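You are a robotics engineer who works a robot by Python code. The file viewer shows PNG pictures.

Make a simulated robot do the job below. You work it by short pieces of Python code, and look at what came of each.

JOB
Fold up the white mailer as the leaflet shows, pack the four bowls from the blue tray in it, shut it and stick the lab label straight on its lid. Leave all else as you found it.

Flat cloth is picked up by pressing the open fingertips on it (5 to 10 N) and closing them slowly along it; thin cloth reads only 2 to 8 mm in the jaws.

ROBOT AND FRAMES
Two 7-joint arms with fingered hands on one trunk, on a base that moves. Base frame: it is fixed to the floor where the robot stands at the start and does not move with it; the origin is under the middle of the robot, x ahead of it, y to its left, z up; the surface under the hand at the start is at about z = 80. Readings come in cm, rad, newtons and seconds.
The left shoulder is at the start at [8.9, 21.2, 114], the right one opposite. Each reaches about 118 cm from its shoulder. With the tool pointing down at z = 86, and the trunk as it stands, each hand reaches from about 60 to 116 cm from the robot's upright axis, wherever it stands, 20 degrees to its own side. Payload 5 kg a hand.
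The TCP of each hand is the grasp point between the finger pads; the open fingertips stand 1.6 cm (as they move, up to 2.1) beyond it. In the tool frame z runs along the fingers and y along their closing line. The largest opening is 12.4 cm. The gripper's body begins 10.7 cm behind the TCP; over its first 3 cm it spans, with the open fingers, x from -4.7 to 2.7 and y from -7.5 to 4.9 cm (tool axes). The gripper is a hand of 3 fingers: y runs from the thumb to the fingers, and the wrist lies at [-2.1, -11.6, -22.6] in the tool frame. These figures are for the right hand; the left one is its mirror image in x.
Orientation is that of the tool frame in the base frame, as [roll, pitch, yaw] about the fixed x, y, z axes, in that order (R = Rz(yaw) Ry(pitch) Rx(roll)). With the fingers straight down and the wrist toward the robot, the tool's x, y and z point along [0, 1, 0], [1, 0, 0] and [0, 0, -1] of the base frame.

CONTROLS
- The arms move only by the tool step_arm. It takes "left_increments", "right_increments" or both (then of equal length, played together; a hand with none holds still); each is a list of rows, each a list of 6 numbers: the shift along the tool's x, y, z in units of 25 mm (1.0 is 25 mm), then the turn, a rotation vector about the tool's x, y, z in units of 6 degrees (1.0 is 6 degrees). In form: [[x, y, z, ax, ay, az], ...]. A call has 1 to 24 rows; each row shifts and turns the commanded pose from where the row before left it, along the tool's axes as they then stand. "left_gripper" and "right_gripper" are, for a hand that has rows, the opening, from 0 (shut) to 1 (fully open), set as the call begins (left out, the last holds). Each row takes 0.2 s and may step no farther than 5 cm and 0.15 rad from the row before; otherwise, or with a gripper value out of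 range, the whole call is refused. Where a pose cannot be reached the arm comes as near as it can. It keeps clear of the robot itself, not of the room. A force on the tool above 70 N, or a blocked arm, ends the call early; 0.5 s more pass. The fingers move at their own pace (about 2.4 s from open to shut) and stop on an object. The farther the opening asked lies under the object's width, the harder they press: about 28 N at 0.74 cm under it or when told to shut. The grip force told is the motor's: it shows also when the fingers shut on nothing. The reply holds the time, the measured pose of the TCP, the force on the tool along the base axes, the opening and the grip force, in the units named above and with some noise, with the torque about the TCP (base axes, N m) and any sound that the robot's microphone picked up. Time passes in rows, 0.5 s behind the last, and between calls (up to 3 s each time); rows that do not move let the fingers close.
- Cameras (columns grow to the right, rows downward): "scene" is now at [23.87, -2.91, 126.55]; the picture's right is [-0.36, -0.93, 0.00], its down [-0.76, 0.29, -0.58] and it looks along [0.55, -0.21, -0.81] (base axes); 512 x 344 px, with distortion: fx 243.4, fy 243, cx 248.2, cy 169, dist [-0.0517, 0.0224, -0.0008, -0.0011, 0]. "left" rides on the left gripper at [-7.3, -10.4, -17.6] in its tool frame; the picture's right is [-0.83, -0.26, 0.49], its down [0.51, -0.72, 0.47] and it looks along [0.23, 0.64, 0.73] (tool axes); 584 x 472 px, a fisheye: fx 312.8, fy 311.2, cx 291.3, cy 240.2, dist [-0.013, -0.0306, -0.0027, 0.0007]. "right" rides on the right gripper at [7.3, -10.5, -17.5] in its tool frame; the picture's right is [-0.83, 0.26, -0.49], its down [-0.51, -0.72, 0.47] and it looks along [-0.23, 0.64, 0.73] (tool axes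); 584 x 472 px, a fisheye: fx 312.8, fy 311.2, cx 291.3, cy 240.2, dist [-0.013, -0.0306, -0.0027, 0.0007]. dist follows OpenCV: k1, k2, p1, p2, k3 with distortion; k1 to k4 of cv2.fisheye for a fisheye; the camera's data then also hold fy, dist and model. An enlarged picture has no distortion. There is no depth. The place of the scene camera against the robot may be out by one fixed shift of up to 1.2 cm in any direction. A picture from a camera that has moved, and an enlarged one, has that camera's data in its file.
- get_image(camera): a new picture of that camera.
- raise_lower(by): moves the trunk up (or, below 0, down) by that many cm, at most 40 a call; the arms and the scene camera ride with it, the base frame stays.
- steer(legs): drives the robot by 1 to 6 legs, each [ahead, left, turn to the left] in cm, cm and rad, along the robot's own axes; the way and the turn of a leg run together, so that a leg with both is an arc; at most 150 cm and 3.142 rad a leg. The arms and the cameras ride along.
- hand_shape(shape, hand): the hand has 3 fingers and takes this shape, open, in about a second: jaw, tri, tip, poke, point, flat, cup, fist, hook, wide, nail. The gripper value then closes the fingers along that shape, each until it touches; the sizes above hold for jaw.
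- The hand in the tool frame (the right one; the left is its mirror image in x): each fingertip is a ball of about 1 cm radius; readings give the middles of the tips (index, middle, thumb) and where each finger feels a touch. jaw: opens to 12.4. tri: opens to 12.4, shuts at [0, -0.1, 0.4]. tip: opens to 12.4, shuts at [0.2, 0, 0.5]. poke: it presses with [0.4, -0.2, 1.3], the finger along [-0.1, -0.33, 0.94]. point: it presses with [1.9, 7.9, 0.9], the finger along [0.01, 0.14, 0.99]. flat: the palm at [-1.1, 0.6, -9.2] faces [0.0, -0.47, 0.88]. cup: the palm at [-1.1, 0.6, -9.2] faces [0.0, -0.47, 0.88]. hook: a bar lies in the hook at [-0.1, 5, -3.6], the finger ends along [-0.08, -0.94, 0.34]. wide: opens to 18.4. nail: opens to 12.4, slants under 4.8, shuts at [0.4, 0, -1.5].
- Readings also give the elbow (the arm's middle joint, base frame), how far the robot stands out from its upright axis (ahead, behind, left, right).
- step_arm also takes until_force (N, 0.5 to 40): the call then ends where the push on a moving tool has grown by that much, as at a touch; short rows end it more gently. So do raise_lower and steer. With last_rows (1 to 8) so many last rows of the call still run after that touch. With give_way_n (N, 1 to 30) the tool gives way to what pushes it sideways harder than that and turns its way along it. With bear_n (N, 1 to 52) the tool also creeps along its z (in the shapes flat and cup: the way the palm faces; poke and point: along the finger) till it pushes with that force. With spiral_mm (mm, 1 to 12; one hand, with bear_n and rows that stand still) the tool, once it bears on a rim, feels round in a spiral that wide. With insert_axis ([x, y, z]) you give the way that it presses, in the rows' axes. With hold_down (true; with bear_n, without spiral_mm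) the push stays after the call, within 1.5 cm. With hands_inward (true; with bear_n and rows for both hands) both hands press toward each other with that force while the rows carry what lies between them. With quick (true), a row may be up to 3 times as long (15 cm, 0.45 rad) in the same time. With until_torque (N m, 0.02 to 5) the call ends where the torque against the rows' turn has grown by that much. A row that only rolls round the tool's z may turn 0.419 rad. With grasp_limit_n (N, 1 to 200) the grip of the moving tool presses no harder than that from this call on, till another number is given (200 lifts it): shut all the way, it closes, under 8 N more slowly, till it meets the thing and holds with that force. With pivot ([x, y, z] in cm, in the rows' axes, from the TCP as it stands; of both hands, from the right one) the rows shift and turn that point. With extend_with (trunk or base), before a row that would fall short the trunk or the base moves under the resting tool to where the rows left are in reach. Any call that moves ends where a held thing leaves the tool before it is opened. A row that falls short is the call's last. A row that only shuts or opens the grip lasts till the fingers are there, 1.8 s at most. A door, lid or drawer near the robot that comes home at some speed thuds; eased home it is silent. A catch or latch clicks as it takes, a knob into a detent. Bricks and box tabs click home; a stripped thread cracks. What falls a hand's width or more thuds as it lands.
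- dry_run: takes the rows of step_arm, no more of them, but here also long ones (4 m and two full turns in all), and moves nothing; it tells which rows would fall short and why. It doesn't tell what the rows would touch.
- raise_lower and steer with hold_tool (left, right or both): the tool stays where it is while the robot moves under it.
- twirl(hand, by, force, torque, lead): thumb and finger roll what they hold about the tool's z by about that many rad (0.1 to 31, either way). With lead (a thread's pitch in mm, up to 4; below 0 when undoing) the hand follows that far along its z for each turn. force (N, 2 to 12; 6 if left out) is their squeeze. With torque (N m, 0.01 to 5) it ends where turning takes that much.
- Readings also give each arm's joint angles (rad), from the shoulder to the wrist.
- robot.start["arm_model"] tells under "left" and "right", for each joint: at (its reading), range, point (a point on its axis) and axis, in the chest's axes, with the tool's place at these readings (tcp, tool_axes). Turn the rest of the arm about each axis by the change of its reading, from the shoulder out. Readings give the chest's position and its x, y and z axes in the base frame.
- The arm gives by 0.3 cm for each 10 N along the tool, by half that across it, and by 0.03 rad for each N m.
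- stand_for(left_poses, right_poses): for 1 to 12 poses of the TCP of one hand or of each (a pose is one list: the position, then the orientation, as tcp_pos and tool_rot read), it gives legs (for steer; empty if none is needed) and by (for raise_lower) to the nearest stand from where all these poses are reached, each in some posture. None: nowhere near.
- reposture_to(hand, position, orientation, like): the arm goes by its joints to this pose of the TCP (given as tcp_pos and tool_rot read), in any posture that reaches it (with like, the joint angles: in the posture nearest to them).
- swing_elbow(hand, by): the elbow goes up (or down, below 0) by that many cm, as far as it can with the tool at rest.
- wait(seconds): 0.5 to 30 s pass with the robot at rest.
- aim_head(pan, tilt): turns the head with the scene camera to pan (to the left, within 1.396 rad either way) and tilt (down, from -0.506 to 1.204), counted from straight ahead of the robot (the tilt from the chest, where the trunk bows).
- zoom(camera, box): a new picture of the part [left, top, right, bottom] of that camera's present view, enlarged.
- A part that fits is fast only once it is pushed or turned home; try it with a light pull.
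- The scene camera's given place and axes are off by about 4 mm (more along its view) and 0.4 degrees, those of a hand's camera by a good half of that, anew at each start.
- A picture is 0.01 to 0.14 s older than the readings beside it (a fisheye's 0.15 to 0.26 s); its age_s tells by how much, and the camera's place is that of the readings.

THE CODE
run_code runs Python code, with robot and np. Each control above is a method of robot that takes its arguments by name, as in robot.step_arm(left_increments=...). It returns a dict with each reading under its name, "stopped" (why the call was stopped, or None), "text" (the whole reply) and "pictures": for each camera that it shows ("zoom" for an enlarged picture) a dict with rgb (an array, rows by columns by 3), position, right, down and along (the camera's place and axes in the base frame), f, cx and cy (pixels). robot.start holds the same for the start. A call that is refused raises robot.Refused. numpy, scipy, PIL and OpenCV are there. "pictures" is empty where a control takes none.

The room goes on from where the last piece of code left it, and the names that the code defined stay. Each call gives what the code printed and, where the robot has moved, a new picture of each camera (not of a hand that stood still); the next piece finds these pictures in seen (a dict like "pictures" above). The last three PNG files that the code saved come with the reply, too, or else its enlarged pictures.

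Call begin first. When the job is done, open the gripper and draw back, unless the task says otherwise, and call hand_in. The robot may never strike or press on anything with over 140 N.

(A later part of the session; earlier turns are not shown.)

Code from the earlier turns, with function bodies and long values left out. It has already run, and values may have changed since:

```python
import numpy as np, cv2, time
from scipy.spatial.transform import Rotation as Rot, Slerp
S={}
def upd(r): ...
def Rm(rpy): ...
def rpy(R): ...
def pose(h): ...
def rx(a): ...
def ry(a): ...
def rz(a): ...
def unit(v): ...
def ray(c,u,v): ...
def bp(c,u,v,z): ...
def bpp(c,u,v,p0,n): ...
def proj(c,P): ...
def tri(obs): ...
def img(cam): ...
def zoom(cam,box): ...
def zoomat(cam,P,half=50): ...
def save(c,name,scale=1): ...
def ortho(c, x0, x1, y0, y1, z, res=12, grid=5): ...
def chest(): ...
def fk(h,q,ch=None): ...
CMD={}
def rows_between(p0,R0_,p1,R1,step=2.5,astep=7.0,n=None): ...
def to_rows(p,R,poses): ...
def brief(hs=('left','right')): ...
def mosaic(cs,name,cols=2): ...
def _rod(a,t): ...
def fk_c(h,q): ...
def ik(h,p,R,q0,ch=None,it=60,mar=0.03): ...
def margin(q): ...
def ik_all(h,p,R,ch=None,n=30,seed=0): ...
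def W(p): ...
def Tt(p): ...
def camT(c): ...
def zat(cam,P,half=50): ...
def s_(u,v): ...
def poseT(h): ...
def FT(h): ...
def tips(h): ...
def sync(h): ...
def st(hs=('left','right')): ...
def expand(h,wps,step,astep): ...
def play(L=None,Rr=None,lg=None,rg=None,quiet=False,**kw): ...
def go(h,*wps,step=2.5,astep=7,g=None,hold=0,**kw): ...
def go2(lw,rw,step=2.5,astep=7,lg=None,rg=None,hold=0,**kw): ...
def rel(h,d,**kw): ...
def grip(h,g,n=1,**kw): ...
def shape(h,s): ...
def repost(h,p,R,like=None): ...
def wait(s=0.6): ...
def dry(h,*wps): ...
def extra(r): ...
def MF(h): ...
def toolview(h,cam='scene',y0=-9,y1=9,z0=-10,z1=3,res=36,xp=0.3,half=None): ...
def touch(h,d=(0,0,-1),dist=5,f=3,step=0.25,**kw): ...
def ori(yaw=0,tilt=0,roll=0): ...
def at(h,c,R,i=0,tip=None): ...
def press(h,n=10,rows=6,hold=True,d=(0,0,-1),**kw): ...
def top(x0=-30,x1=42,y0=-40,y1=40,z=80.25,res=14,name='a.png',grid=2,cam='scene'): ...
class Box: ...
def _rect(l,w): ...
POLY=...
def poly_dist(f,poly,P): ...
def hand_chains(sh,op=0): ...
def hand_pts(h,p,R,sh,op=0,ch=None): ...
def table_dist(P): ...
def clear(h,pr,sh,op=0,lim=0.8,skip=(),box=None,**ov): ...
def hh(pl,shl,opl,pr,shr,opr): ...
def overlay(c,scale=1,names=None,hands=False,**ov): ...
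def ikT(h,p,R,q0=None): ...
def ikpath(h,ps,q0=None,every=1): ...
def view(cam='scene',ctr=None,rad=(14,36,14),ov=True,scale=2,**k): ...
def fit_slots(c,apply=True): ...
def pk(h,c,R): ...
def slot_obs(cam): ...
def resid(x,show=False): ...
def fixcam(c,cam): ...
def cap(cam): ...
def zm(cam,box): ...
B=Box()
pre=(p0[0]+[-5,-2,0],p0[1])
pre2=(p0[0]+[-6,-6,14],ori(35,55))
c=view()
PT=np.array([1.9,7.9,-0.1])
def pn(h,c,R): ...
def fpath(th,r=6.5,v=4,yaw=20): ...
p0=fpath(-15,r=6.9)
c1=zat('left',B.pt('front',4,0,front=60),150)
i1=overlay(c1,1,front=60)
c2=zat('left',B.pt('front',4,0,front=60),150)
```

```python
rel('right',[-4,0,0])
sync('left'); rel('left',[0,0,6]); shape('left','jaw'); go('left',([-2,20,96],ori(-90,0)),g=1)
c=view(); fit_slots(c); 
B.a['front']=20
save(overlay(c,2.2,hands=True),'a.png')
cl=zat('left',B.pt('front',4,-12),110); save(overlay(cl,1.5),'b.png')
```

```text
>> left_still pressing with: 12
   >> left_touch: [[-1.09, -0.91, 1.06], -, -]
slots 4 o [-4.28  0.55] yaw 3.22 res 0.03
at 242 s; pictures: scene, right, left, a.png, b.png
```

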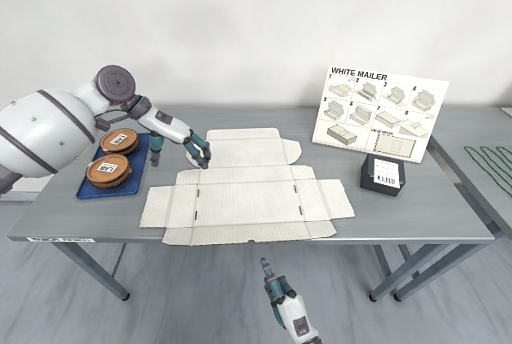

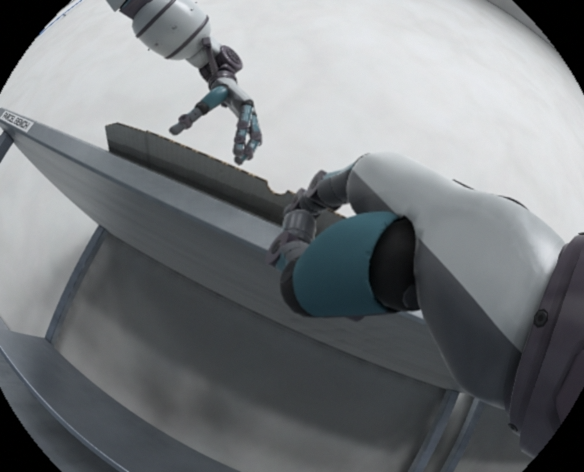

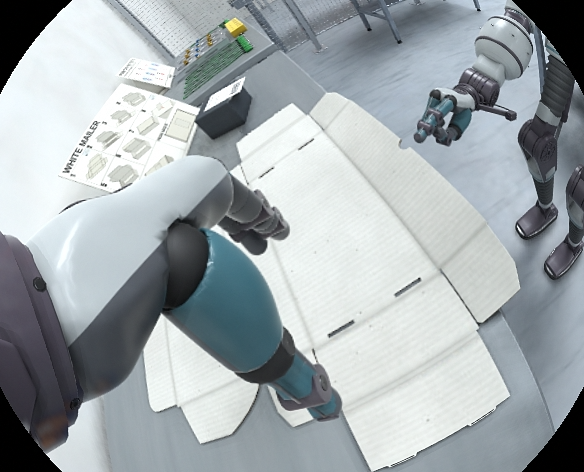

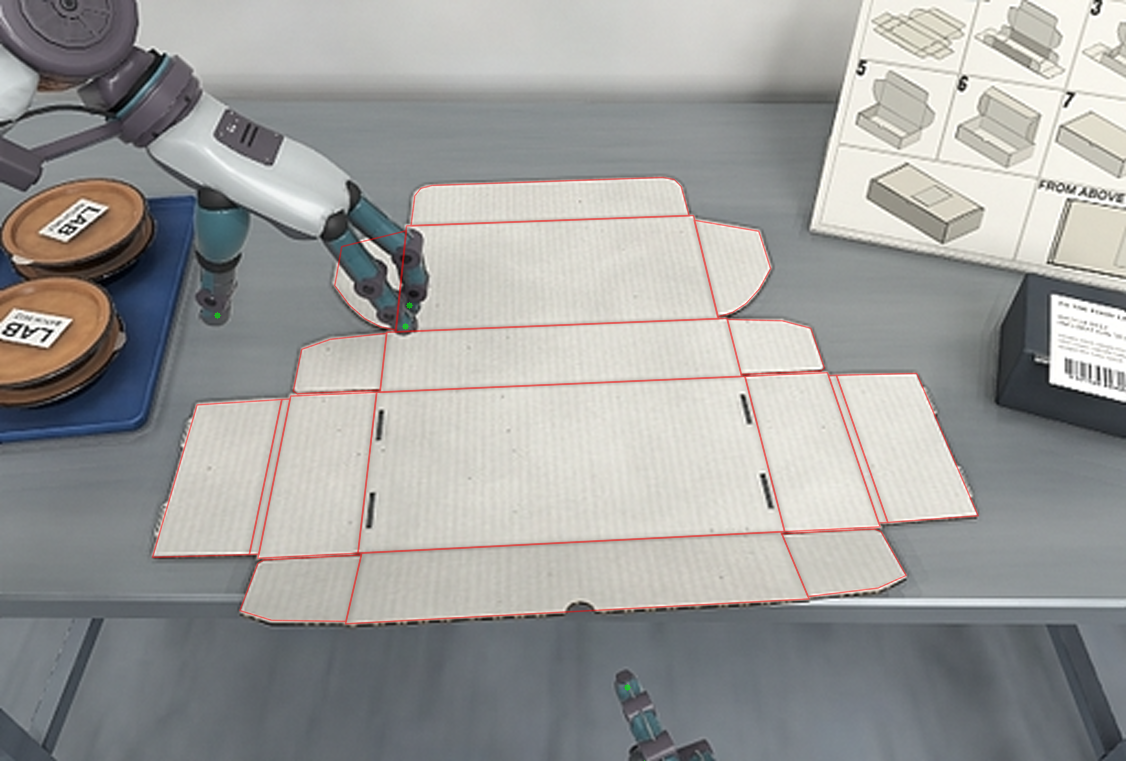

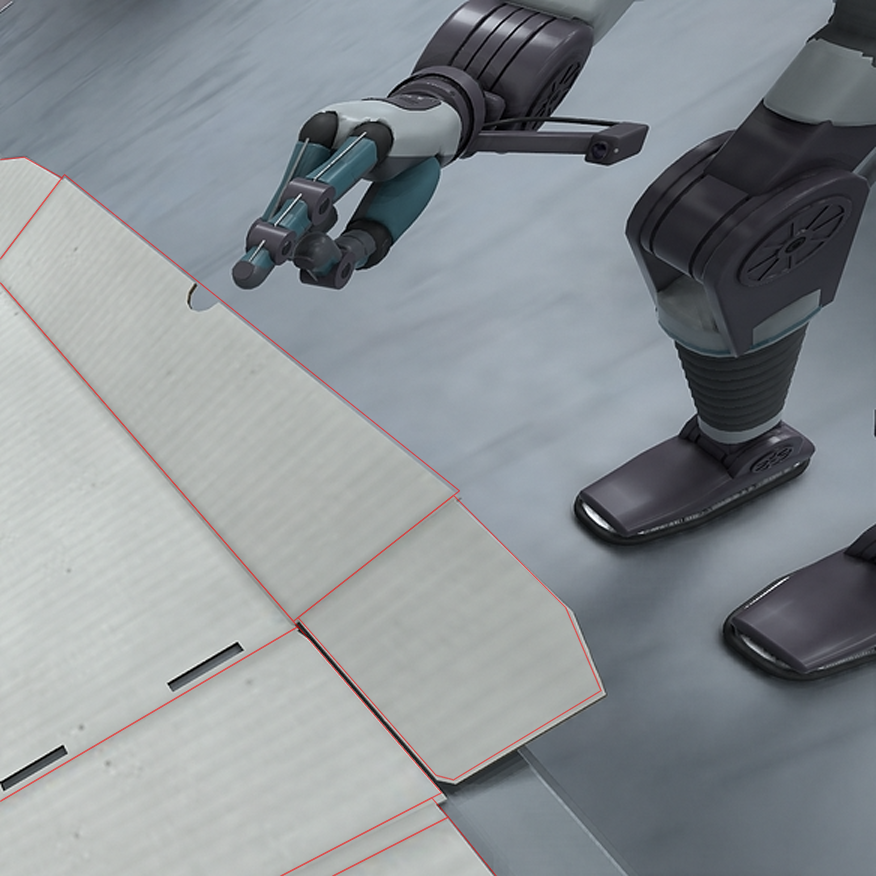

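```python
go('right',([-28,-20,100],ori(35,30)),([-12,-26,110],ori(35,0)))
wait(0.6)
s1=zm('scene',[305,55,435,200]); r1=zat('right',[25,-42,90],130); l1=zat('left',[25,-42,92],90)
save(s1,'a.png',2); save(r1,'b.png',1.5); save(l1,'c.png',1.5)
```

```text
>> right hand out of reach, approached as far as the arm can: row 10 (row 10: joint 4 at its end (1 is at the shoulder); short by 1.4 cm and 0.035 rad)
at 246 s; pictures: scene, right, a.png, b.png, c.png
```

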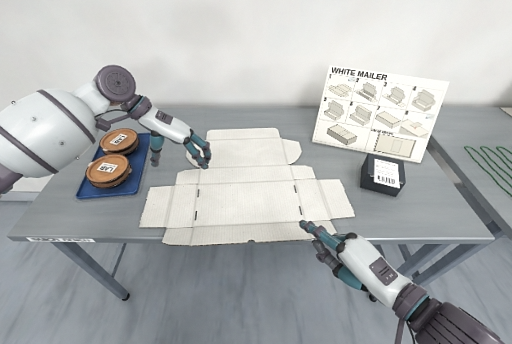

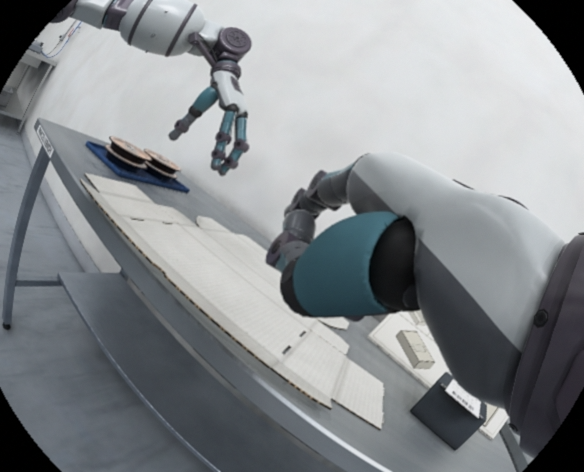

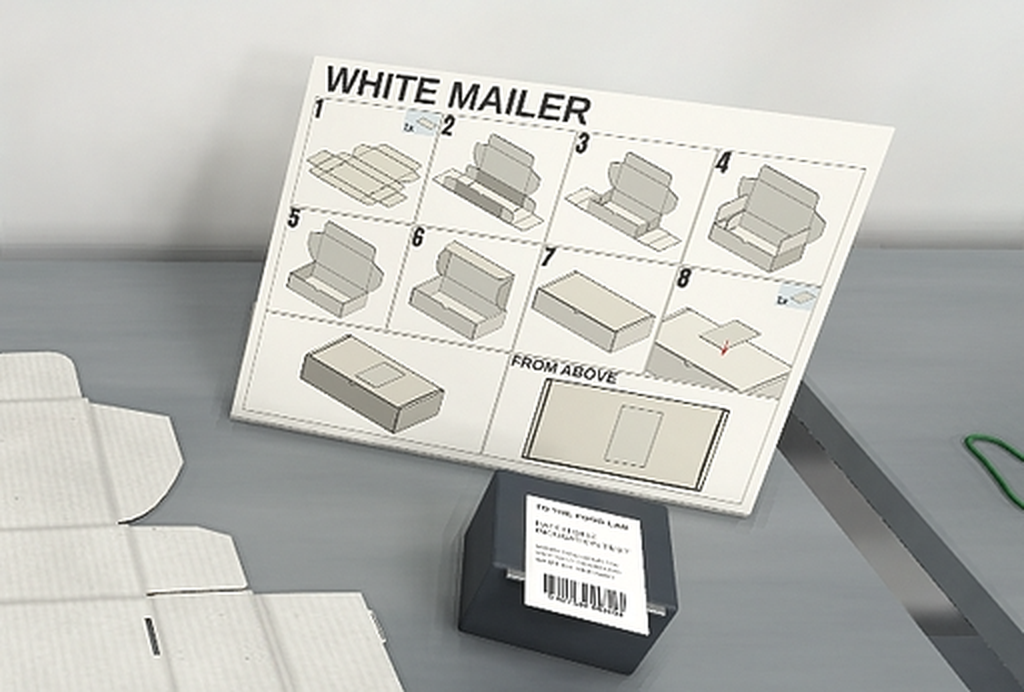

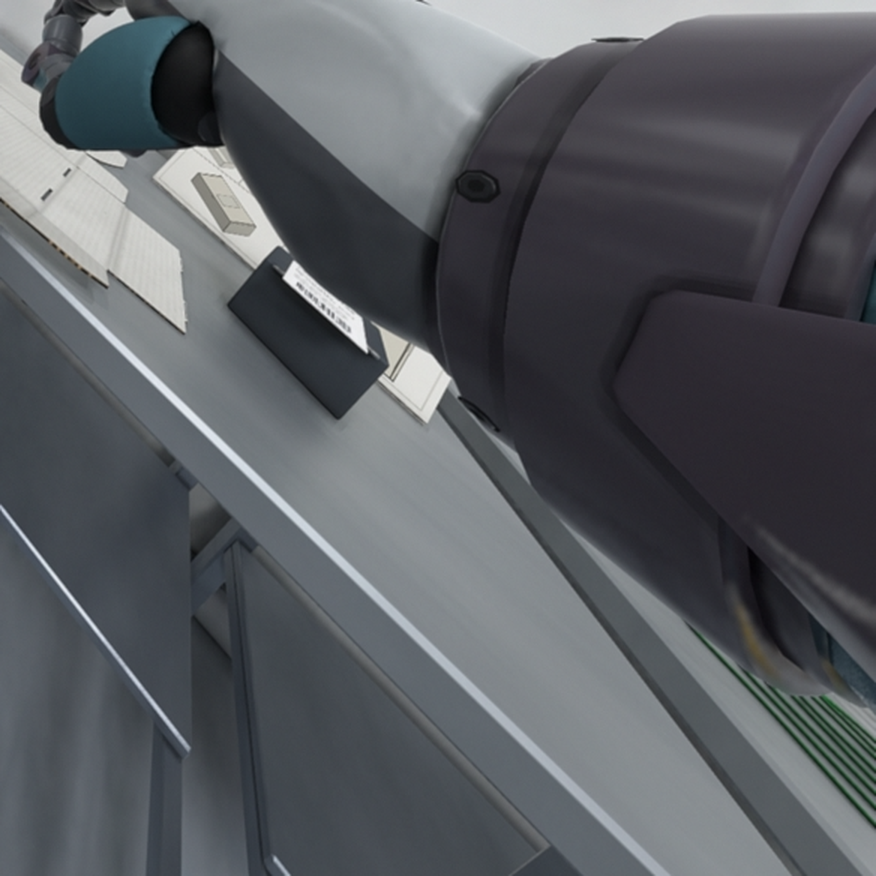

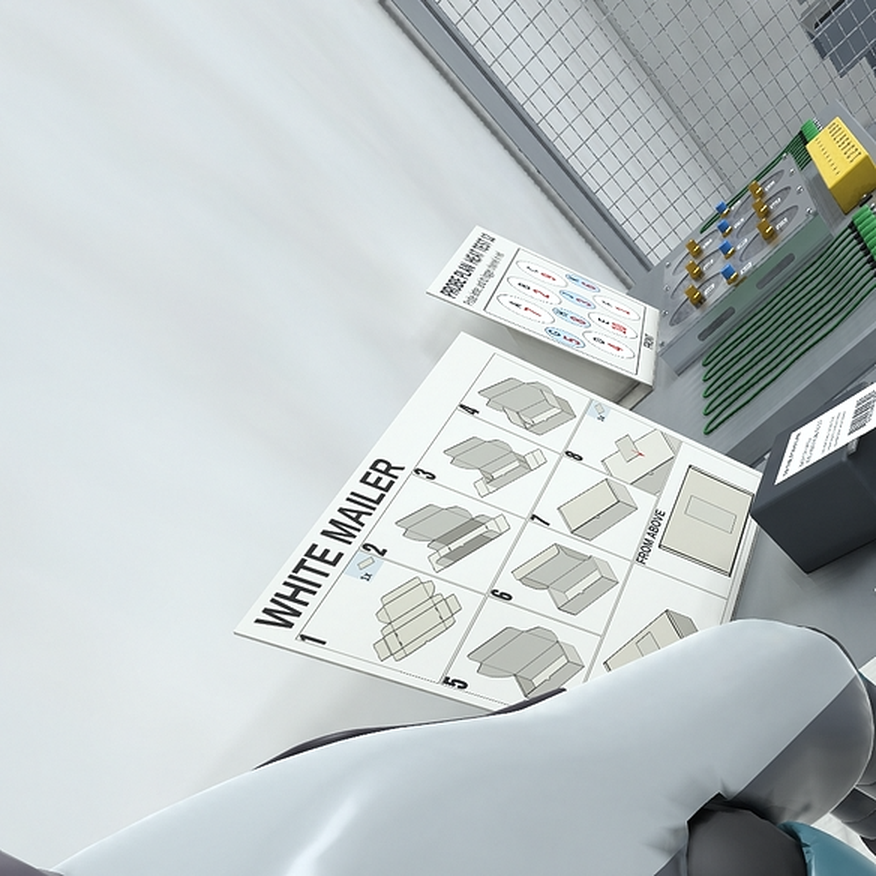

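```python
TL=tri([(s1,315/2,56/2),(l1,235/1.5,632/1.5)]); TR=tri([(s1,894/2,128/2),(l1,462/1.5,333/1.5)])
BL=bp(s1,230/2,418/2,80.3); BR=bp(s1,747/2,515/2,80.3)
print(TL,TR,BL,BR)
print('block',bp(s1,458/2,630/2,80),bp(s1,635/2,675/2,80),tri([(s1,498/2,470/2),(l1,750/1.5,517/1.5)]))
lib = r'''
def quadframe(a,b,c,d):
    e1=unit(b-a); n=unit(np.cross(e1,d-a)); e2=np.cross(n,e1)
    return (a,e1,e2,n),[((p-a)@e1,(p-a)@e2) for p in (a,b,c,d)]
def boxdist(P,c,yaw,half):
    q=np.abs((P-np.array(c))@rz(yaw))-np.array(half)
    return np.linalg.norm(np.maximum(q,0),axis=1)+np.minimum(q.max(1),0)
OBST={}
def arm_pts(h,q):
    pts=np.array([Tt(p) for p in fk(h,q)[2]]); e=pts[3]; w=pts[5]; u=unit(e-w); L=np.linalg.norm(e-w)
    ds=np.arange(0,L+1,2.0); r=np.interp(ds,[0,6,12,18,24,30,44],[5.5,5.5,7.5,8,6.5,5,6])
    return w+ds[:,None]*u, r
def check(h,ps,sh=None,op=None,lim=1.0,skip=(),q0=None,angs=None,verbose=True,other=True):
    sh=sh or S[h+'_shape']; op=S[h+'_opening'] if op is None else op
    q=np.array(S[h+'_joint angles'] if q0 is None else q0); worst={}; mm=9
    oh='left' if h=='right' else 'right'
    op_=hand_pts(oh,*CMD[oh],S[oh+'_shape'],S[oh+'_opening']); op_['arm']=arm_pts(oh,S[oh+'_joint angles'])
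    OP=np.vstack([v[0] for v in op_.values()]); OR=np.concatenate([v[1] for v in op_.values()])
    for i,(p,R) in enumerate(ps):
        q,ok=ikT(h,p,R,q); mm=min(mm,margin(q))
        if not ok: worst['IKFAIL']=(0,i)
        hp=hand_pts(h,p,R,sh,op); hp['arm']=arm_pts(h,q)
        F=B.frames(**(angs[i] if angs else {}))
        for n,(P,r) in hp.items():
            ds={'table':table_dist(P)-r}
            for k,f in OBST.items(): ds[k]=f(P)-r-1.5
            for k,f in F.items():
                if k not in skip: ds[k]=poly_dist(f,POLY[k],P)-r-0.12
            if other: ds['OTHER']=(np.linalg.norm(P[:,None]-OP[None],axis=-1)-OR[None]).min(1)-r-1.0
            for k,d in ds.items():
                j=int(d.argmin()); key=n+'-'+k
                if d[j]<lim and (key not in worst or d[j]<worst[key][0]): worst[key]=(round(float(d[j]),1),i,'%d/%d'%(j,len(P)-1))
    if verbose: print(h,'n',len(ps),'minmargin %.2f'%mm,'q',q,worst)
    return q,worst
def chk(h,*wps,**kw): return check(h,expand(h,wps,2.5,8),**kw)
'''
open('lib7.py','w').write(lib); exec(lib)
LF=quadframe(BL,BR,TR[0],TL[0])
OBST['leaflet']=lambda P: poly_dist(LF[0],LF[1],P)
OBST['block']=lambda P: boxdist(P,[4,-45.5,83],-22,[6,6,3.2])
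OBST['tray']=lambda P: boxdist(P,[14.5,50,83.5],5,[18,10,3.5])
OBST['wall']=lambda P: 53-P[:,0]
st('right')
chk('right',([-14,-24,96],ori(35,20)),([-4,-24,104],ori(35,0)))
go('right',([-14,-24,96],ori(35,20)),([-4,-24,104],ori(35,0))); st('right')
```

```text
(array([ 41.  , -30.87, 106.5 ]), [0.19, 0.19]) (array([ 28.12, -70.74, 106.51]), [0.21, 0.21]) [ 26.13 -26.12  80.3 ] [ 13.66 -66.09  80.3 ]
block [  1.74 -38.66  80.  ] [ -2.48 -50.02  80.  ] (array([ 12.01, -42.76,  87.  ]), [0.19, 0.19])
R p [-27.36 -16.51  91.93] F [ 0.61 -0.2   0.2 ] op 0.02 g 0.0 dcmd [15.36 -9.49 18.07] 41.1deg mar 0.01 el [-81. -58. 103.]
right n 12 minmargin 0.22 q [ 1.13  0.93 -0.57  2.01  1.15 -1.36  0.14] {}
R p [-17.66 -13.95  92.65] F [0.83 0.63 0.1 ] op 0.02 g 0.0 dcmd [ 13.66 -10.05  11.35] 40.9deg mar 0.13 el [-69. -58.  99.]
at 249 s; pictures: scene, right
```

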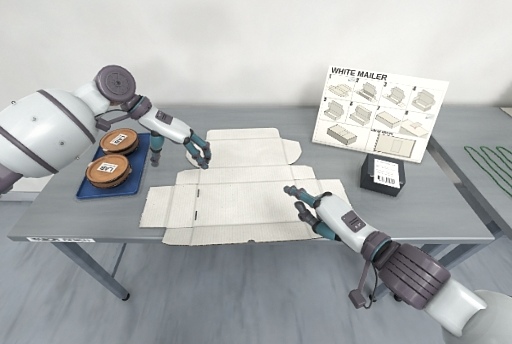

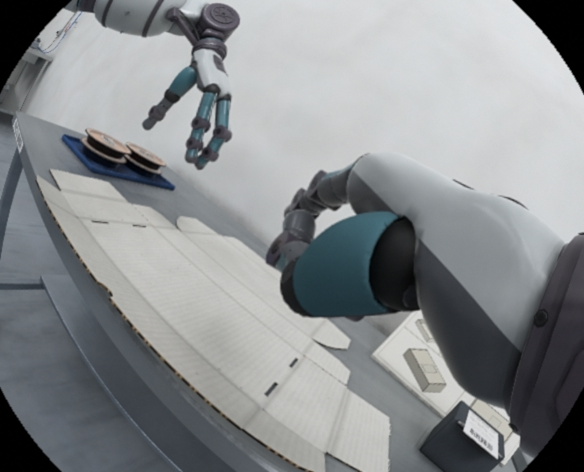

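```python
lib = r'''
class Halt(Exception): pass
def play(L=None,Rr=None,lg=None,rg=None,quiet=False,**kw):
    seq={}
    if L is not None: seq['left']=list(L)
    if Rr is not None: seq['right']=list(Rr)
    n=max(len(v) for v in seq.values())
    for h in seq: seq[h]+= [seq[h][-1]]*(n-len(seq[h]))
    g={'left':lg,'right':rg}
    for i in range(0,n,24):
        a=dict(kw)
        for h,v in seq.items():
            a[h+'_increments']=to_rows(*CMD[h],v[i:i+24])
            if g[h] is not None and i==0: a[h+'_gripper']=float(g[h])
        r=robot.step_arm(**a)
        for h in ('left','right'): S.pop(h+'_touch',None)
        upd(r)
        short='out of reach' in r['text'] or 'short by' in r['text']
        if not quiet or short or r['stopped']: extra(r)
        elif 'sound' in r['text'] or 'heard' in r['text']: print([l for l in r['text'].split('\n') if 'sound' in l or 'heard' in l])
        if r['stopped'] or short or 'bear_n' in kw or 'give_way_n' in kw:
            for h in seq: sync(h)
            if short: raise Halt('short')
            if r['stopped']:
                if 'until_force' in kw or 'until_torque' in kw: return r
                raise Halt(str(r['stopped']))
        else:
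            for h,v in seq.items():
                CMD[h]=(np.array(v[i:i+24][-1][0],float),v[i:i+24][-1][1])
                p,R=poseT(h)
                if np.linalg.norm(p-CMD[h][0])>1.6 or np.degrees(np.linalg.norm(Rot.from_matrix(CMD[h][1]@R.T).as_rotvec()))>5:
                    st(h); sync(h); raise Halt('pose off')
    return r
def cgo(h,*wps,lim=0.5,skip=(),**kw):
    q,w=chk(h,*wps,lim=lim,skip=skip,verbose=False)
    if w: raise Halt('clearance %s'%w)
    return go(h,*wps,**kw)
def BO(yaw=0,tilt=0,roll=0): return rz(B.yaw)@ori(yaw,tilt,roll)
'''
open('lib8.py','w').write(lib); exec(lib)
OBST['block']=lambda P: boxdist(P,[4.8,-46.4,83.5],-21,[5.6,6.05,3.5])
sync('right'); sync('left')
cgo('right',([-6,-22,100],ori(35,10)),([10,-14,98],ori(10,0)))
shape('right','nail'); grip('right',0.38)
cgo('left',(B.L([2,7,88]),BO(-90,0)),(B.L([2,7,82.6]),BO(-90,0)),skip=('base',))
press('left',18); st(); print(S['left_fingertips'])
Rn=BO(0,-8)
c0=B.L([39.9+1.6,-3,82.5]); pr=at('right',c0,Rn)
chk('right',(pr[0]+[0,0,5],Rn),pr)
```

```text
>> left_still pressing with: 18
   >> left_touch: [-, [1.07, 7.42, 1.54], [0.01, -7.3, 1.14]]
L p [-2.43  7.73 81.57] F [-0.46  4.1  16.8 ] op 11.7 g 0.0 dcmd [0. 0. 0.] 0.0deg mar 0.87 el [-35.  48. 103.]
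R p [ 10.17 -14.08  97.93] F [ 0.1  -0.28  0.5 ] op 4.64 g 0.0 dcmd [-0.17  0.08  0.07] 0.3deg mar 0.64 el [-32. -47. 107.]
[[-0.91, 7.15, 0.44], [1.48, 7.12, 0.54], [-0.04, -7.33, 0.23]]
right n 14 minmargin 0.03 q [ 1.68 -0.14 -1.82  0.06  1.69 -0.81  0.21] {'IKFAIL': (0, 13)}
at 259 s; pictures: scene, right, left
```

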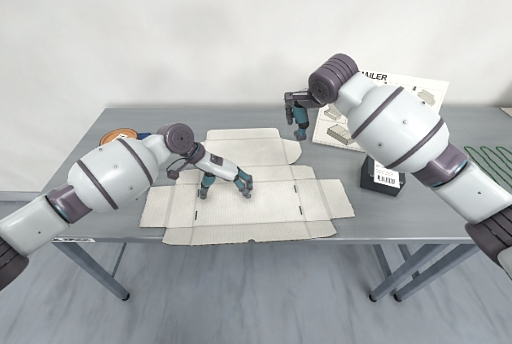

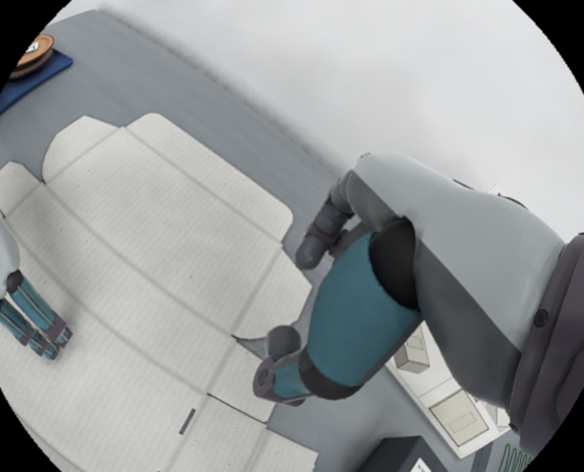

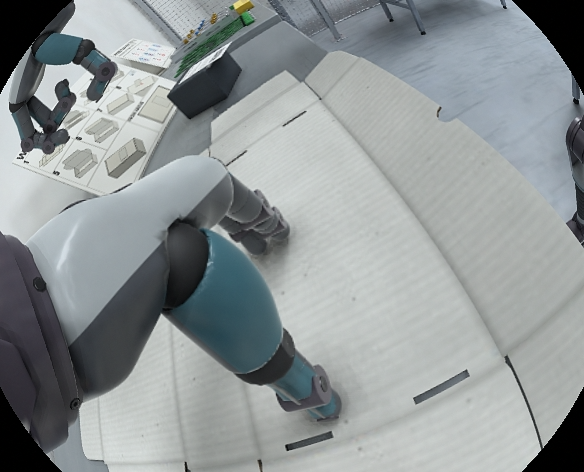

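```python
shape('right','point')
c=view(); fit_slots(c)
def fpath(th,r=6.5,v=-3,yaw=15):
    tilt=np.interp(th,[0,45,90,130],[70,50,20,5])
    return pn('right',B.pt('front',r,v,-1.1,front=th),BO(yaw,tilt))
p0=fpath(8,r=6.8)
wps=[([-14,-14,96],ori(25,10)),([-24,-8,84],ori(20,40)),(p0[0]+[-4,0,0],p0[1]),p0]
q,w=chk('right',*wps)
ths=list(range(15,116,5))
q,w=check('right',[fpath(t) for t in ths],q0=q,angs=[dict(front=max(t,19)) for t in ths])
```

```text
>> left_still pressing with: 18
   >> left_touch: [-, [1.16, 7.5, 1.56], [-0.29, -7.31, 1.21]]
slots 4 o [-4.27  0.57] yaw 3.17 res 0.03
right n 25 minmargin 0.06 q [ 0.17  0.49 -0.8   1.81 -2.13 -0.73  2.31] {'index-front': (0.9, 20, '16/16'), 'index-table': (0.9, 24, '16/16')}
right n 21 minmargin 0.16 q [ 0.61  0.51 -0.75  2.3   0.08 -1.37  0.63] {'index-table': (0.8, 0, '16/16'), 'index-front': (-0.3, 1, '13/16')}
at 261 s; pictures: scene, right, 330_zoom.png
```

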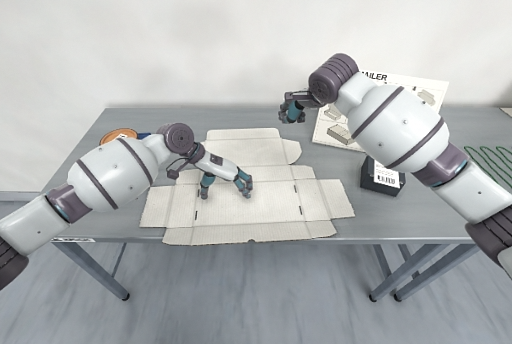

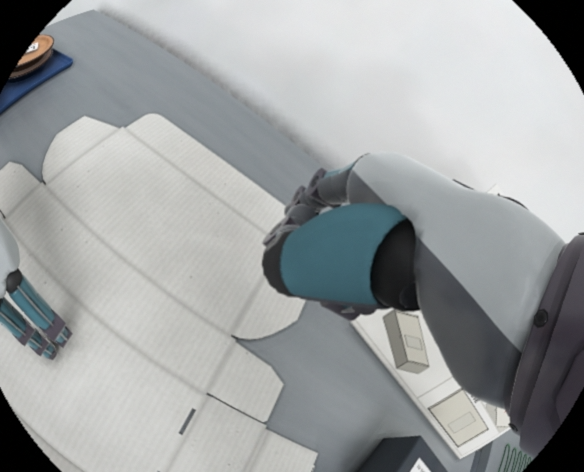

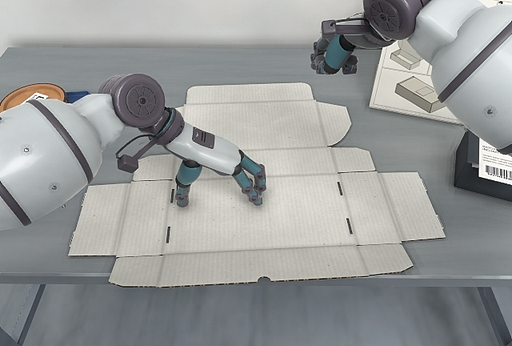

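```python
wps=[([-10,-10,93],ori(15,10)),([-24,-1,86],ori(12,25)),([-27,0,78],ori(15,50)),(p0[0]+[-3,0,0],p0[1]),p0]
q,w=chk('right',*wps)
if 'IKFAIL' not in w and all(v[0]>0.3 for v in w.values()):
    go('right',*wps[:-1],quiet=True); go('right',p0,step=1,quiet=True); st('right')
    for seg in ([15,20,25,30,35,40,45,50,55,60],[65,70,75,80,85,90],[95,100,105,110,115]):
        r=go('right',*[fpath(t) for t in seg],step=0.8,hold=3,quiet=True); print(seg[-1],MF('right'),S.get('right_touch'),'L',FT('left'))
    i1=cap('left')
    go('right',*[fpath(t) for t in (105,95,85,75,65)],step=1,quiet=True)
    wait(1)
    c=view(); fit_slots(c); B.a['front']=80
    save(overlay(c,2.2,hands=True),'a.png')
    mosaic([overlay(i1,1.3,front=115),overlay(cap('left'),1.3)],'b.png')
```

```text
right n 26 minmargin 0.08 q [ 0.49  0.65 -1.24  1.81 -1.78 -1.04  2.15] {'index-table': (0.9, 25, '16/16')}
R p [-22.15   0.24  72.7 ] F [ 0.28  0.1  -0.3 ] op 0.01 g 0.0 dcmd [ 0.12 -0.29  0.08] 0.4deg mar 0.71 el [-61. -47.  89.]
60 [-4.48 -1.98 -4.71] [[1.44, 8.59, 0.79], None, None] L [ 1.87  0.7  17.8 ]
90 [-5.53  0.26 -2.91] [[1.42, 8.64, 0.67], None, None] L [ 1.62  0.81 17.6 ]
115 [-4.3  -0.4   0.84] [[1.49, 8.77, 0.6], None, None] L [ 1.05 -1.1  17.1 ]
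   >> left_still pressing with: 18
   >> left_touch: [-, [1.06, 7.41, 1.65], [-0.66, -7.66, 1.22]]
slots 2 o [-4.09  0.5 ] yaw 3.21 res 0.0
at 282 s; pictures: scene, right, left, a.png, b.png
```

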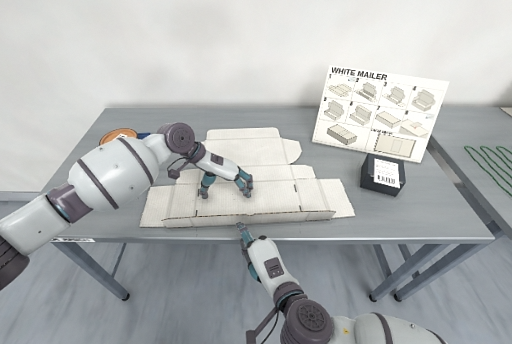

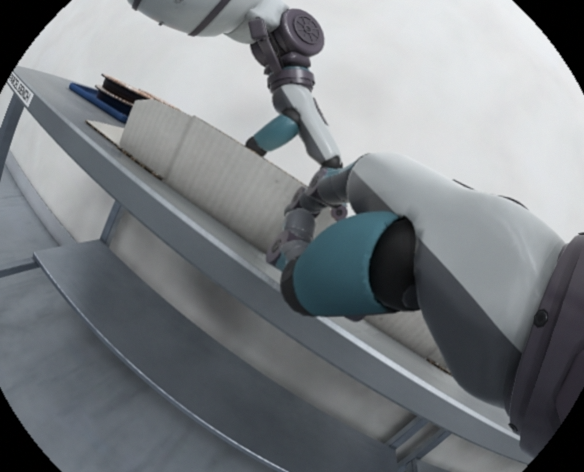

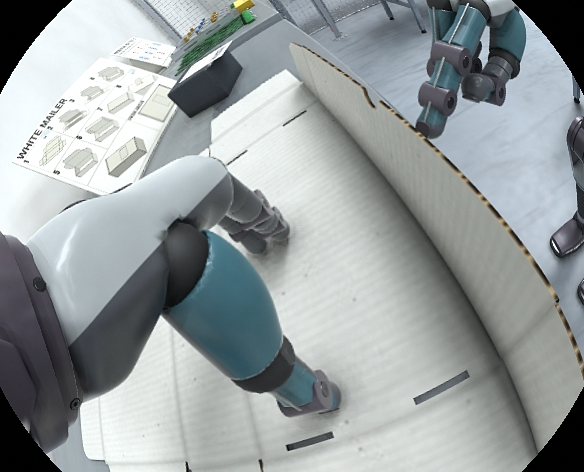

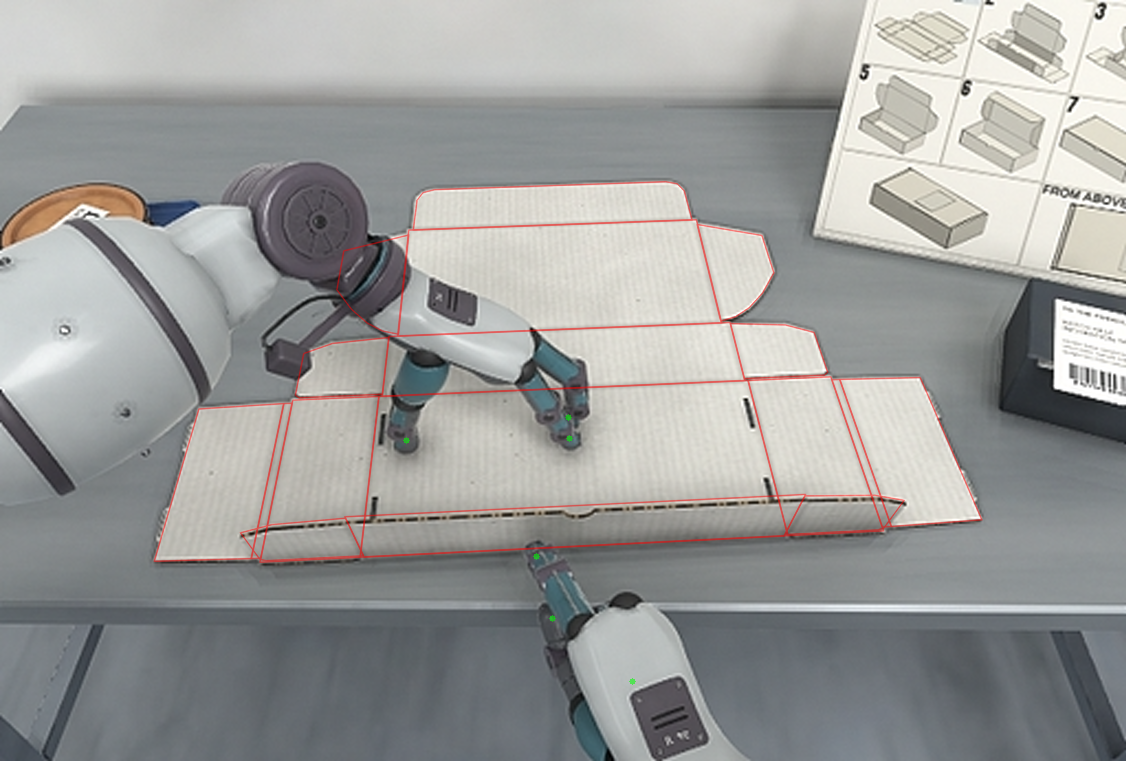

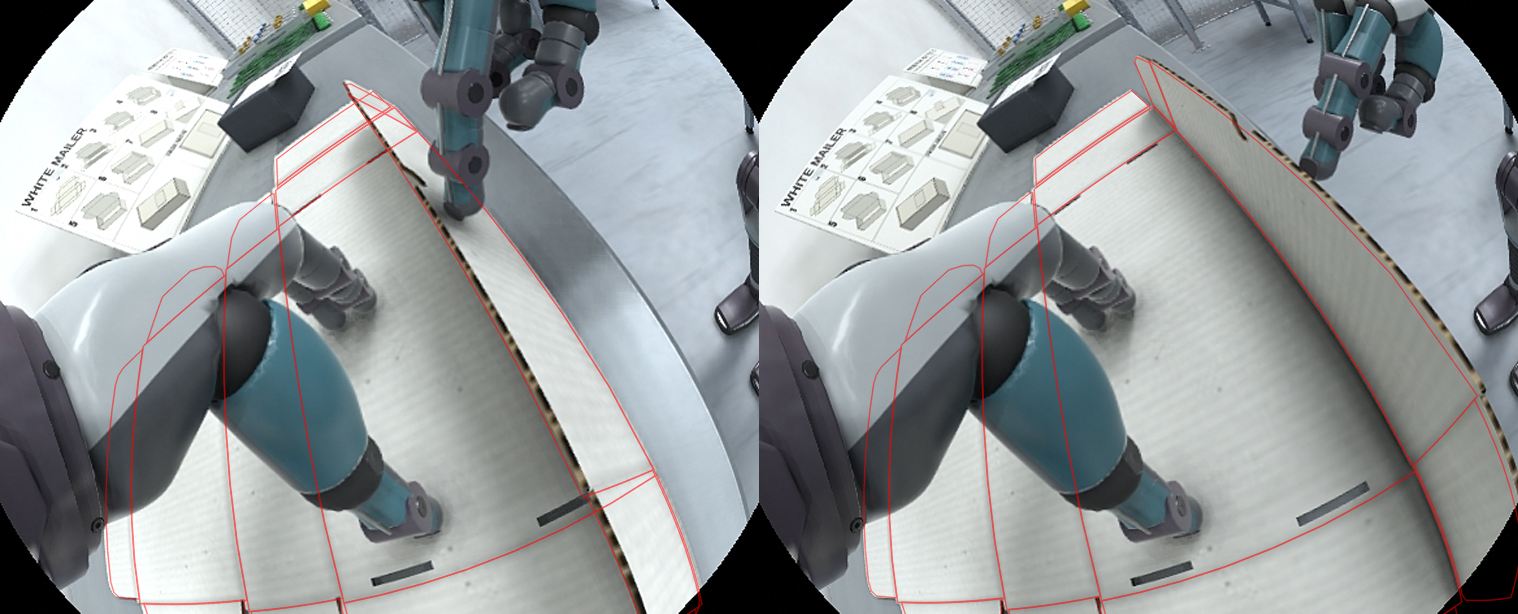

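```python
go('right',*[fpath(t) for t in range(70,126,5)],step=0.8,hold=3,quiet=True); print(MF('right'))
i1=cap('left')
go('right',*[fpath(t) for t in (115,105,95,85,75)],step=1,quiet=True)
wait(1)
c=view(); fit_slots(c); B.a['front']=90
save(overlay(c,2.2,hands=True),'a.png')
mosaic([overlay(i1,1.3,front=125),overlay(cap('left'),1.3)],'b.png')
```

```text
[-5.47 -0.79  1.27]
   >> left_still pressing with: 18
   >> left_touch: [-, [1.08, 7.52, 1.5], [-0.66, -7.58, 1.22]]
slots 2 o [-4.09  0.5 ] yaw 3.21 res 0.0
at 292 s; pictures: scene, right, a.png, b.png
```

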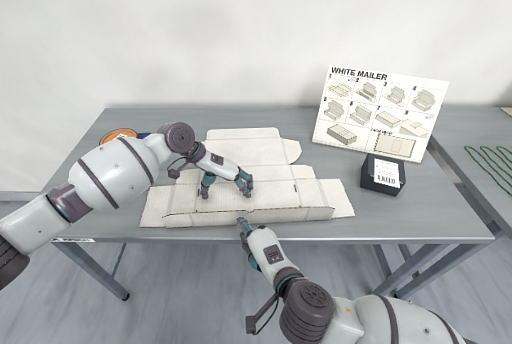

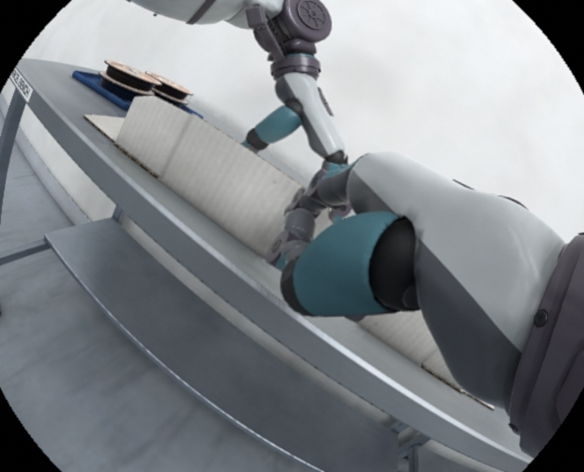

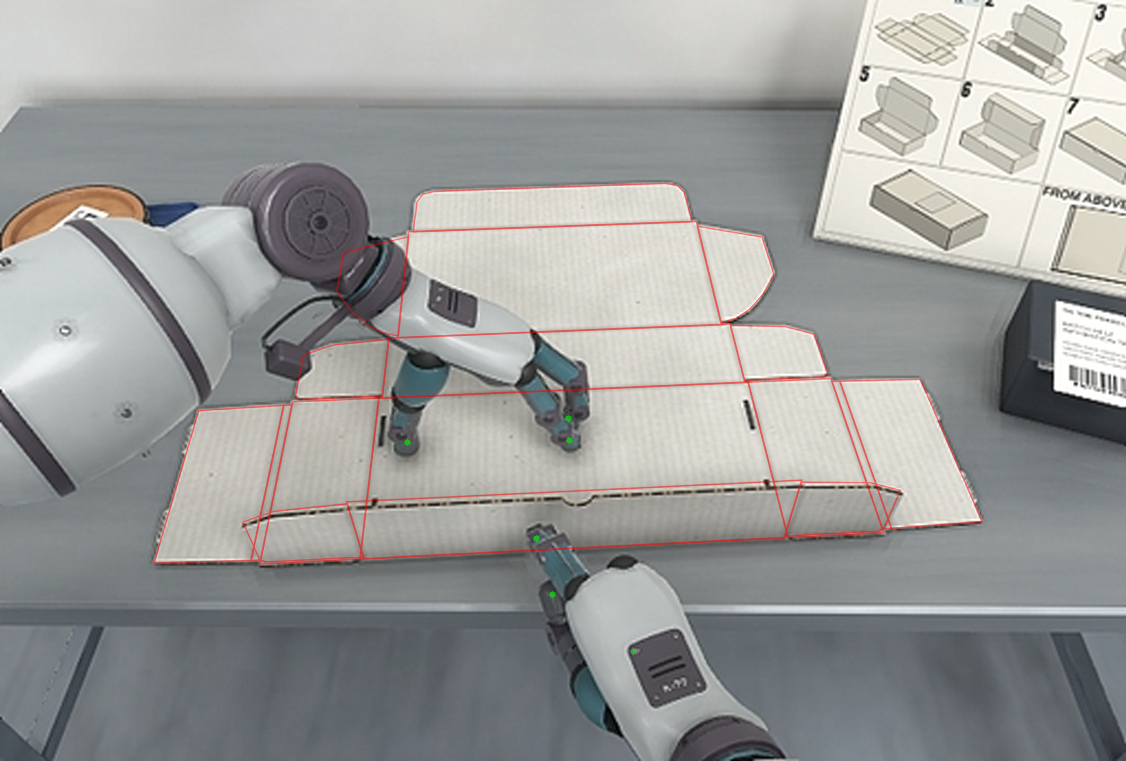

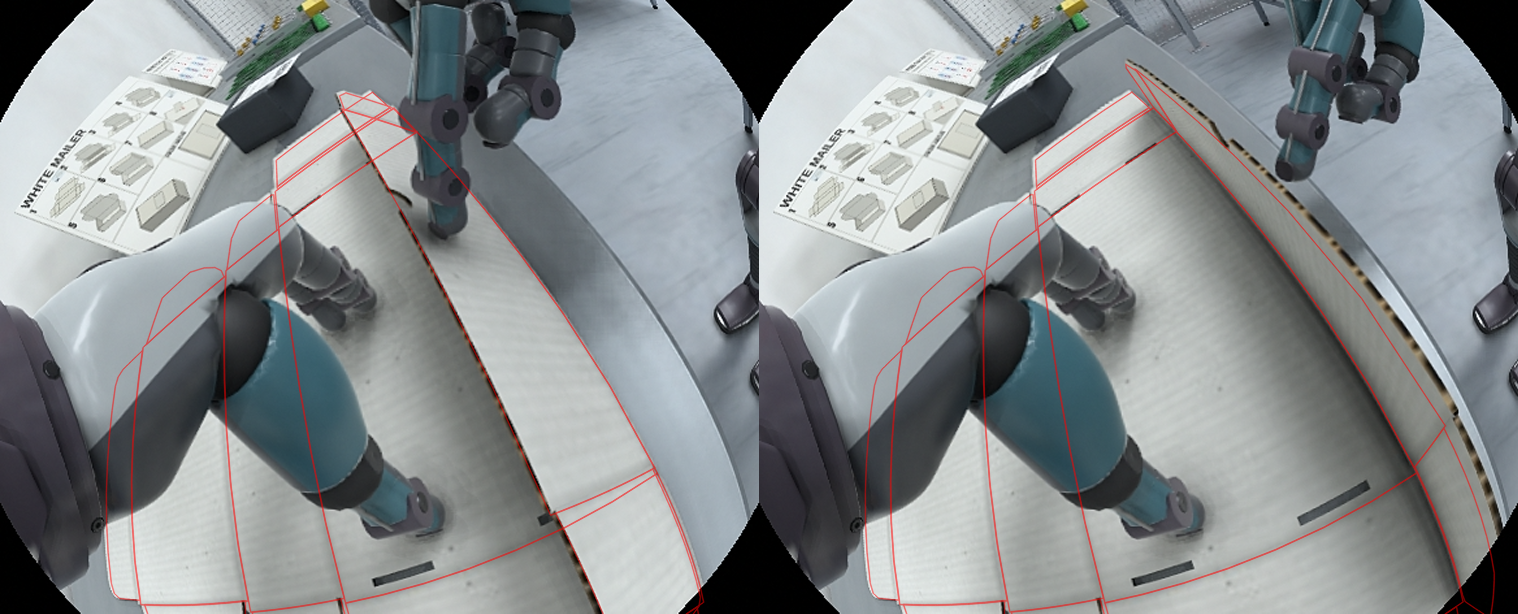

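```python
lib = r'''
def sample(c,P):
    uv=proj(c,P).astype(np.float32); g=np.asarray(c['rgb']).astype(np.float32)[...,2]
    v=cv2.remap(g,uv[:,0:1],uv[:,1:2],cv2.INTER_LINEAR,borderMode=cv2.BORDER_CONSTANT,borderValue=float('nan'))[:,0]
    return v
def fit_edge(c,joint,panel,a,b,lo,hi,w=-0.1):
    ths=np.arange(lo,hi,0.25); sc=[]
    for t in ths:
        P=np.linspace(B.pt(panel,*a,w,**{joint:t}),B.pt(panel,*b,w,**{joint:t}),120)
        sc.append(np.nanmean(sample(c,P)))
    sc=np.array(sc); from scipy.ndimage import gaussian_filter1d as gf
    s=gf(sc,2)-gf(sc,16); i=int(np.nanargmin(s))
    return float(ths[i]),round(float(s[i]),1)
'''
open('lib9.py','w').write(lib); exec(lib)
for k in range(2):
    cl=cap('left'); c=view()
    print(fit_edge(cl,'front','front',(7.85,-15),(7.85,-3),70,105),fit_edge(c,'front','front',(7.85,-15),(7.85,15),70,105))
    if k==0: wait(15)
print(fit_edge(i1,'front','front',(7.85,-15),(7.85,-3),110,140))
```

```text
(87.25, -60.2) (86.5, -59.5)
   >> left_still pressing with: 18
   >> left_touch: [-, [1.07, 7.53, 1.59], [-0.49, -7.64, 1.27]]
(86.5, -61.9) (86.5, -59.7)
(126.25, -69.6)
at 310 s; pictures: scene, 354_zoom.png, 358_zoom.png
```

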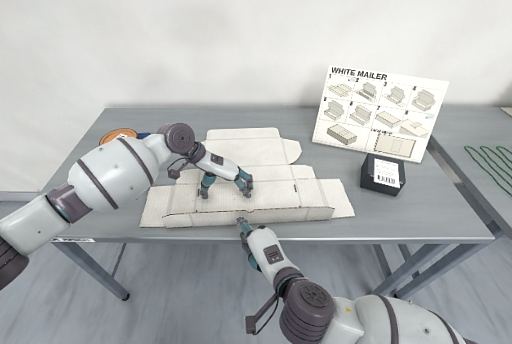

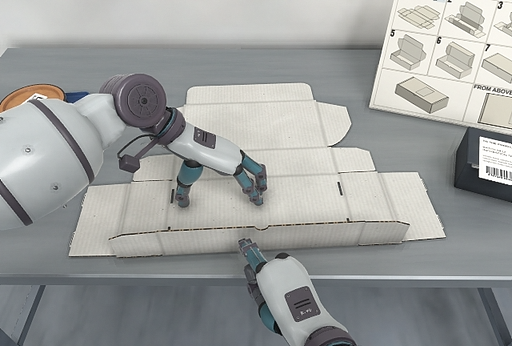

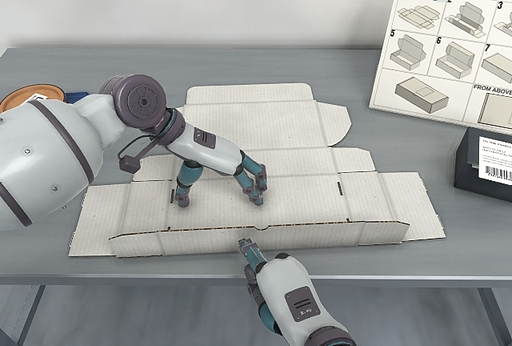

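```python
go('right',*[fpath(t) for t in list(range(80,131,5))+[131]],step=0.8,hold=3,quiet=True); print(MF('right'))
print(fit_edge(cap('left'),'front','front',(7.85,-15),(7.85,-3),110,145))
go('right',*[fpath(t) for t in (120,110,100,90,78)],step=1,quiet=True)
wait(0.6)
c=view(); fit_slots(c)
print(fit_edge(cap('left'),'front','front',(7.85,-15),(7.85,-3),70,105),fit_edge(c,'front','front',(7.85,-15),(7.85,15),70,105))
```

```text
[-5.76 -0.12  1.72]
(131.25, -78.0)
   >> left_still pressing with: 18
   >> left_touch: [-, [1.17, 7.51, 1.61], [-0.48, -7.52, 1.14]]
slots 2 o [-4.08  0.52] yaw 3.14 res 0.0
(97.0, -55.8) (96.0, -60.1)
at 319 s; pictures: scene, right, 365_zoom.png
```

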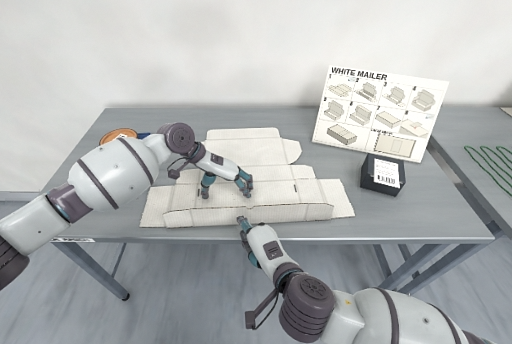

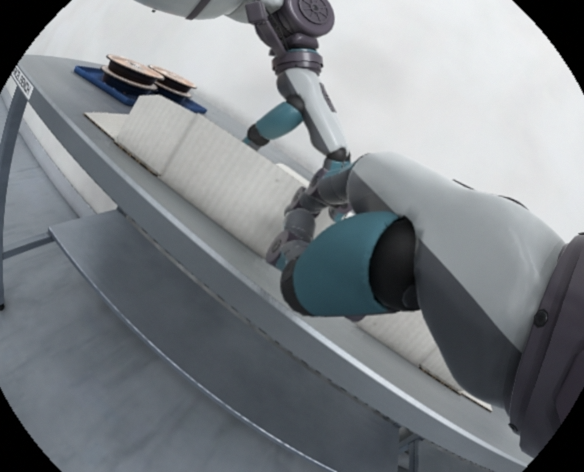

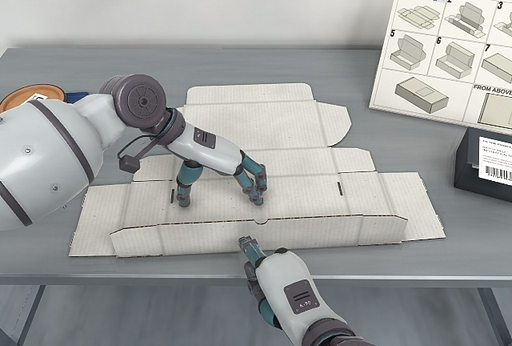

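```python
B.a['front']=96.5
def fback(th,r=6.8,v=6): return pn('right',B.pt('front',r,v,1.0,front=th),BO(15,5))
def mfront():
    return fit_edge(cap('left'),'front','front',(7.85,-15),(7.85,-3),45,110)[0]
p1=fback(104)
cgo('right',(CMD['right'][0]+[-0.5,0,6],None),(p1[0]+[0,0,4],p1[1]),p1,lim=0.3,quiet=True)
for lo in (80,65,57):
    go('right',*[fback(t) for t in np.linspace(100,lo,6)],step=0.8,hold=3,quiet=True); f=MF('right'); a=mfront()
    go('right',*[fback(t) for t in np.linspace(lo,104,6)],step=0.8,hold=2,quiet=True); b=mfront()
    print(lo,f,a,'rest',b)
    if b<92.5: break
```

```text
80 [0.9  0.1  0.45] 81.25 rest 85.75
at 328 s; pictures: scene, right
```

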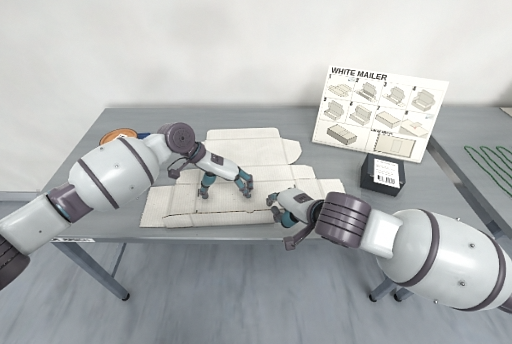

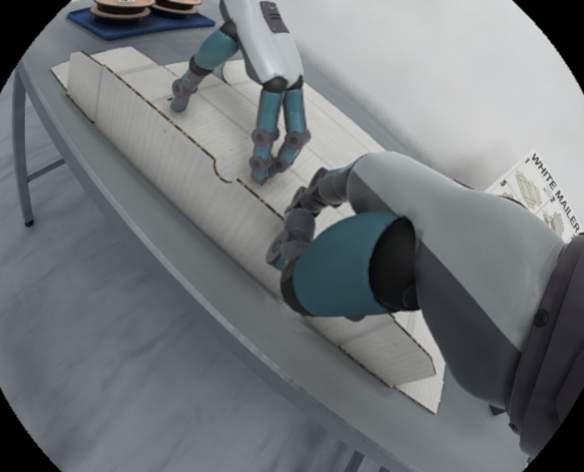

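```python
B.a['front']=86
cgo('right',(CMD['right'][0]+[0,0,6],None),([-8,-24,100],ori(30,5)),lim=0.2,quiet=True)
sync('left'); rel('left',[0,0,0.8],quiet=True)
Rl=ori(-90,0)@rz(3.7)   # index and thumb on one line along Y
tp=np.array(S['left_fingertips'])@Rl.T; print(tp)
go('left',([-8.5,0.8,82.6],Rl),step=1.5,quiet=True)
go('left',([-15.9,0.8,82.6],Rl),step=0.4,hold=2); st('left'); print(tips('left'))
go('left',([-9,6,83],Rl),quiet=True)
B.o[0]=-9.2; B.yaw=0
c=view(); save(overlay(c,2.2,hands=True),'a.png')
```

```text
[[-1.37 -7.08 -0.44]
 [ 1.16 -7.28 -0.45]
 [ 0.34  7.   -0.29]]
   >> left_touch: [[-1.69, 6.84, 0.56], [1.74, 7.36, 1.62], -]
L p [-15.95   0.82  81.9 ] F [3.   0.26 7.6 ] op 11.38 g 0.2 dcmd [ 0.05 -0.02  0.7 ] 0.9deg mar 0.62 el [-38.  49. 102.]
[[-17.11  -5.78  81.38]
 [-14.9   -6.29  81.36]
 [-15.63   8.02  81.78]]
at 342 s; pictures: scene, right, left, a.png
```

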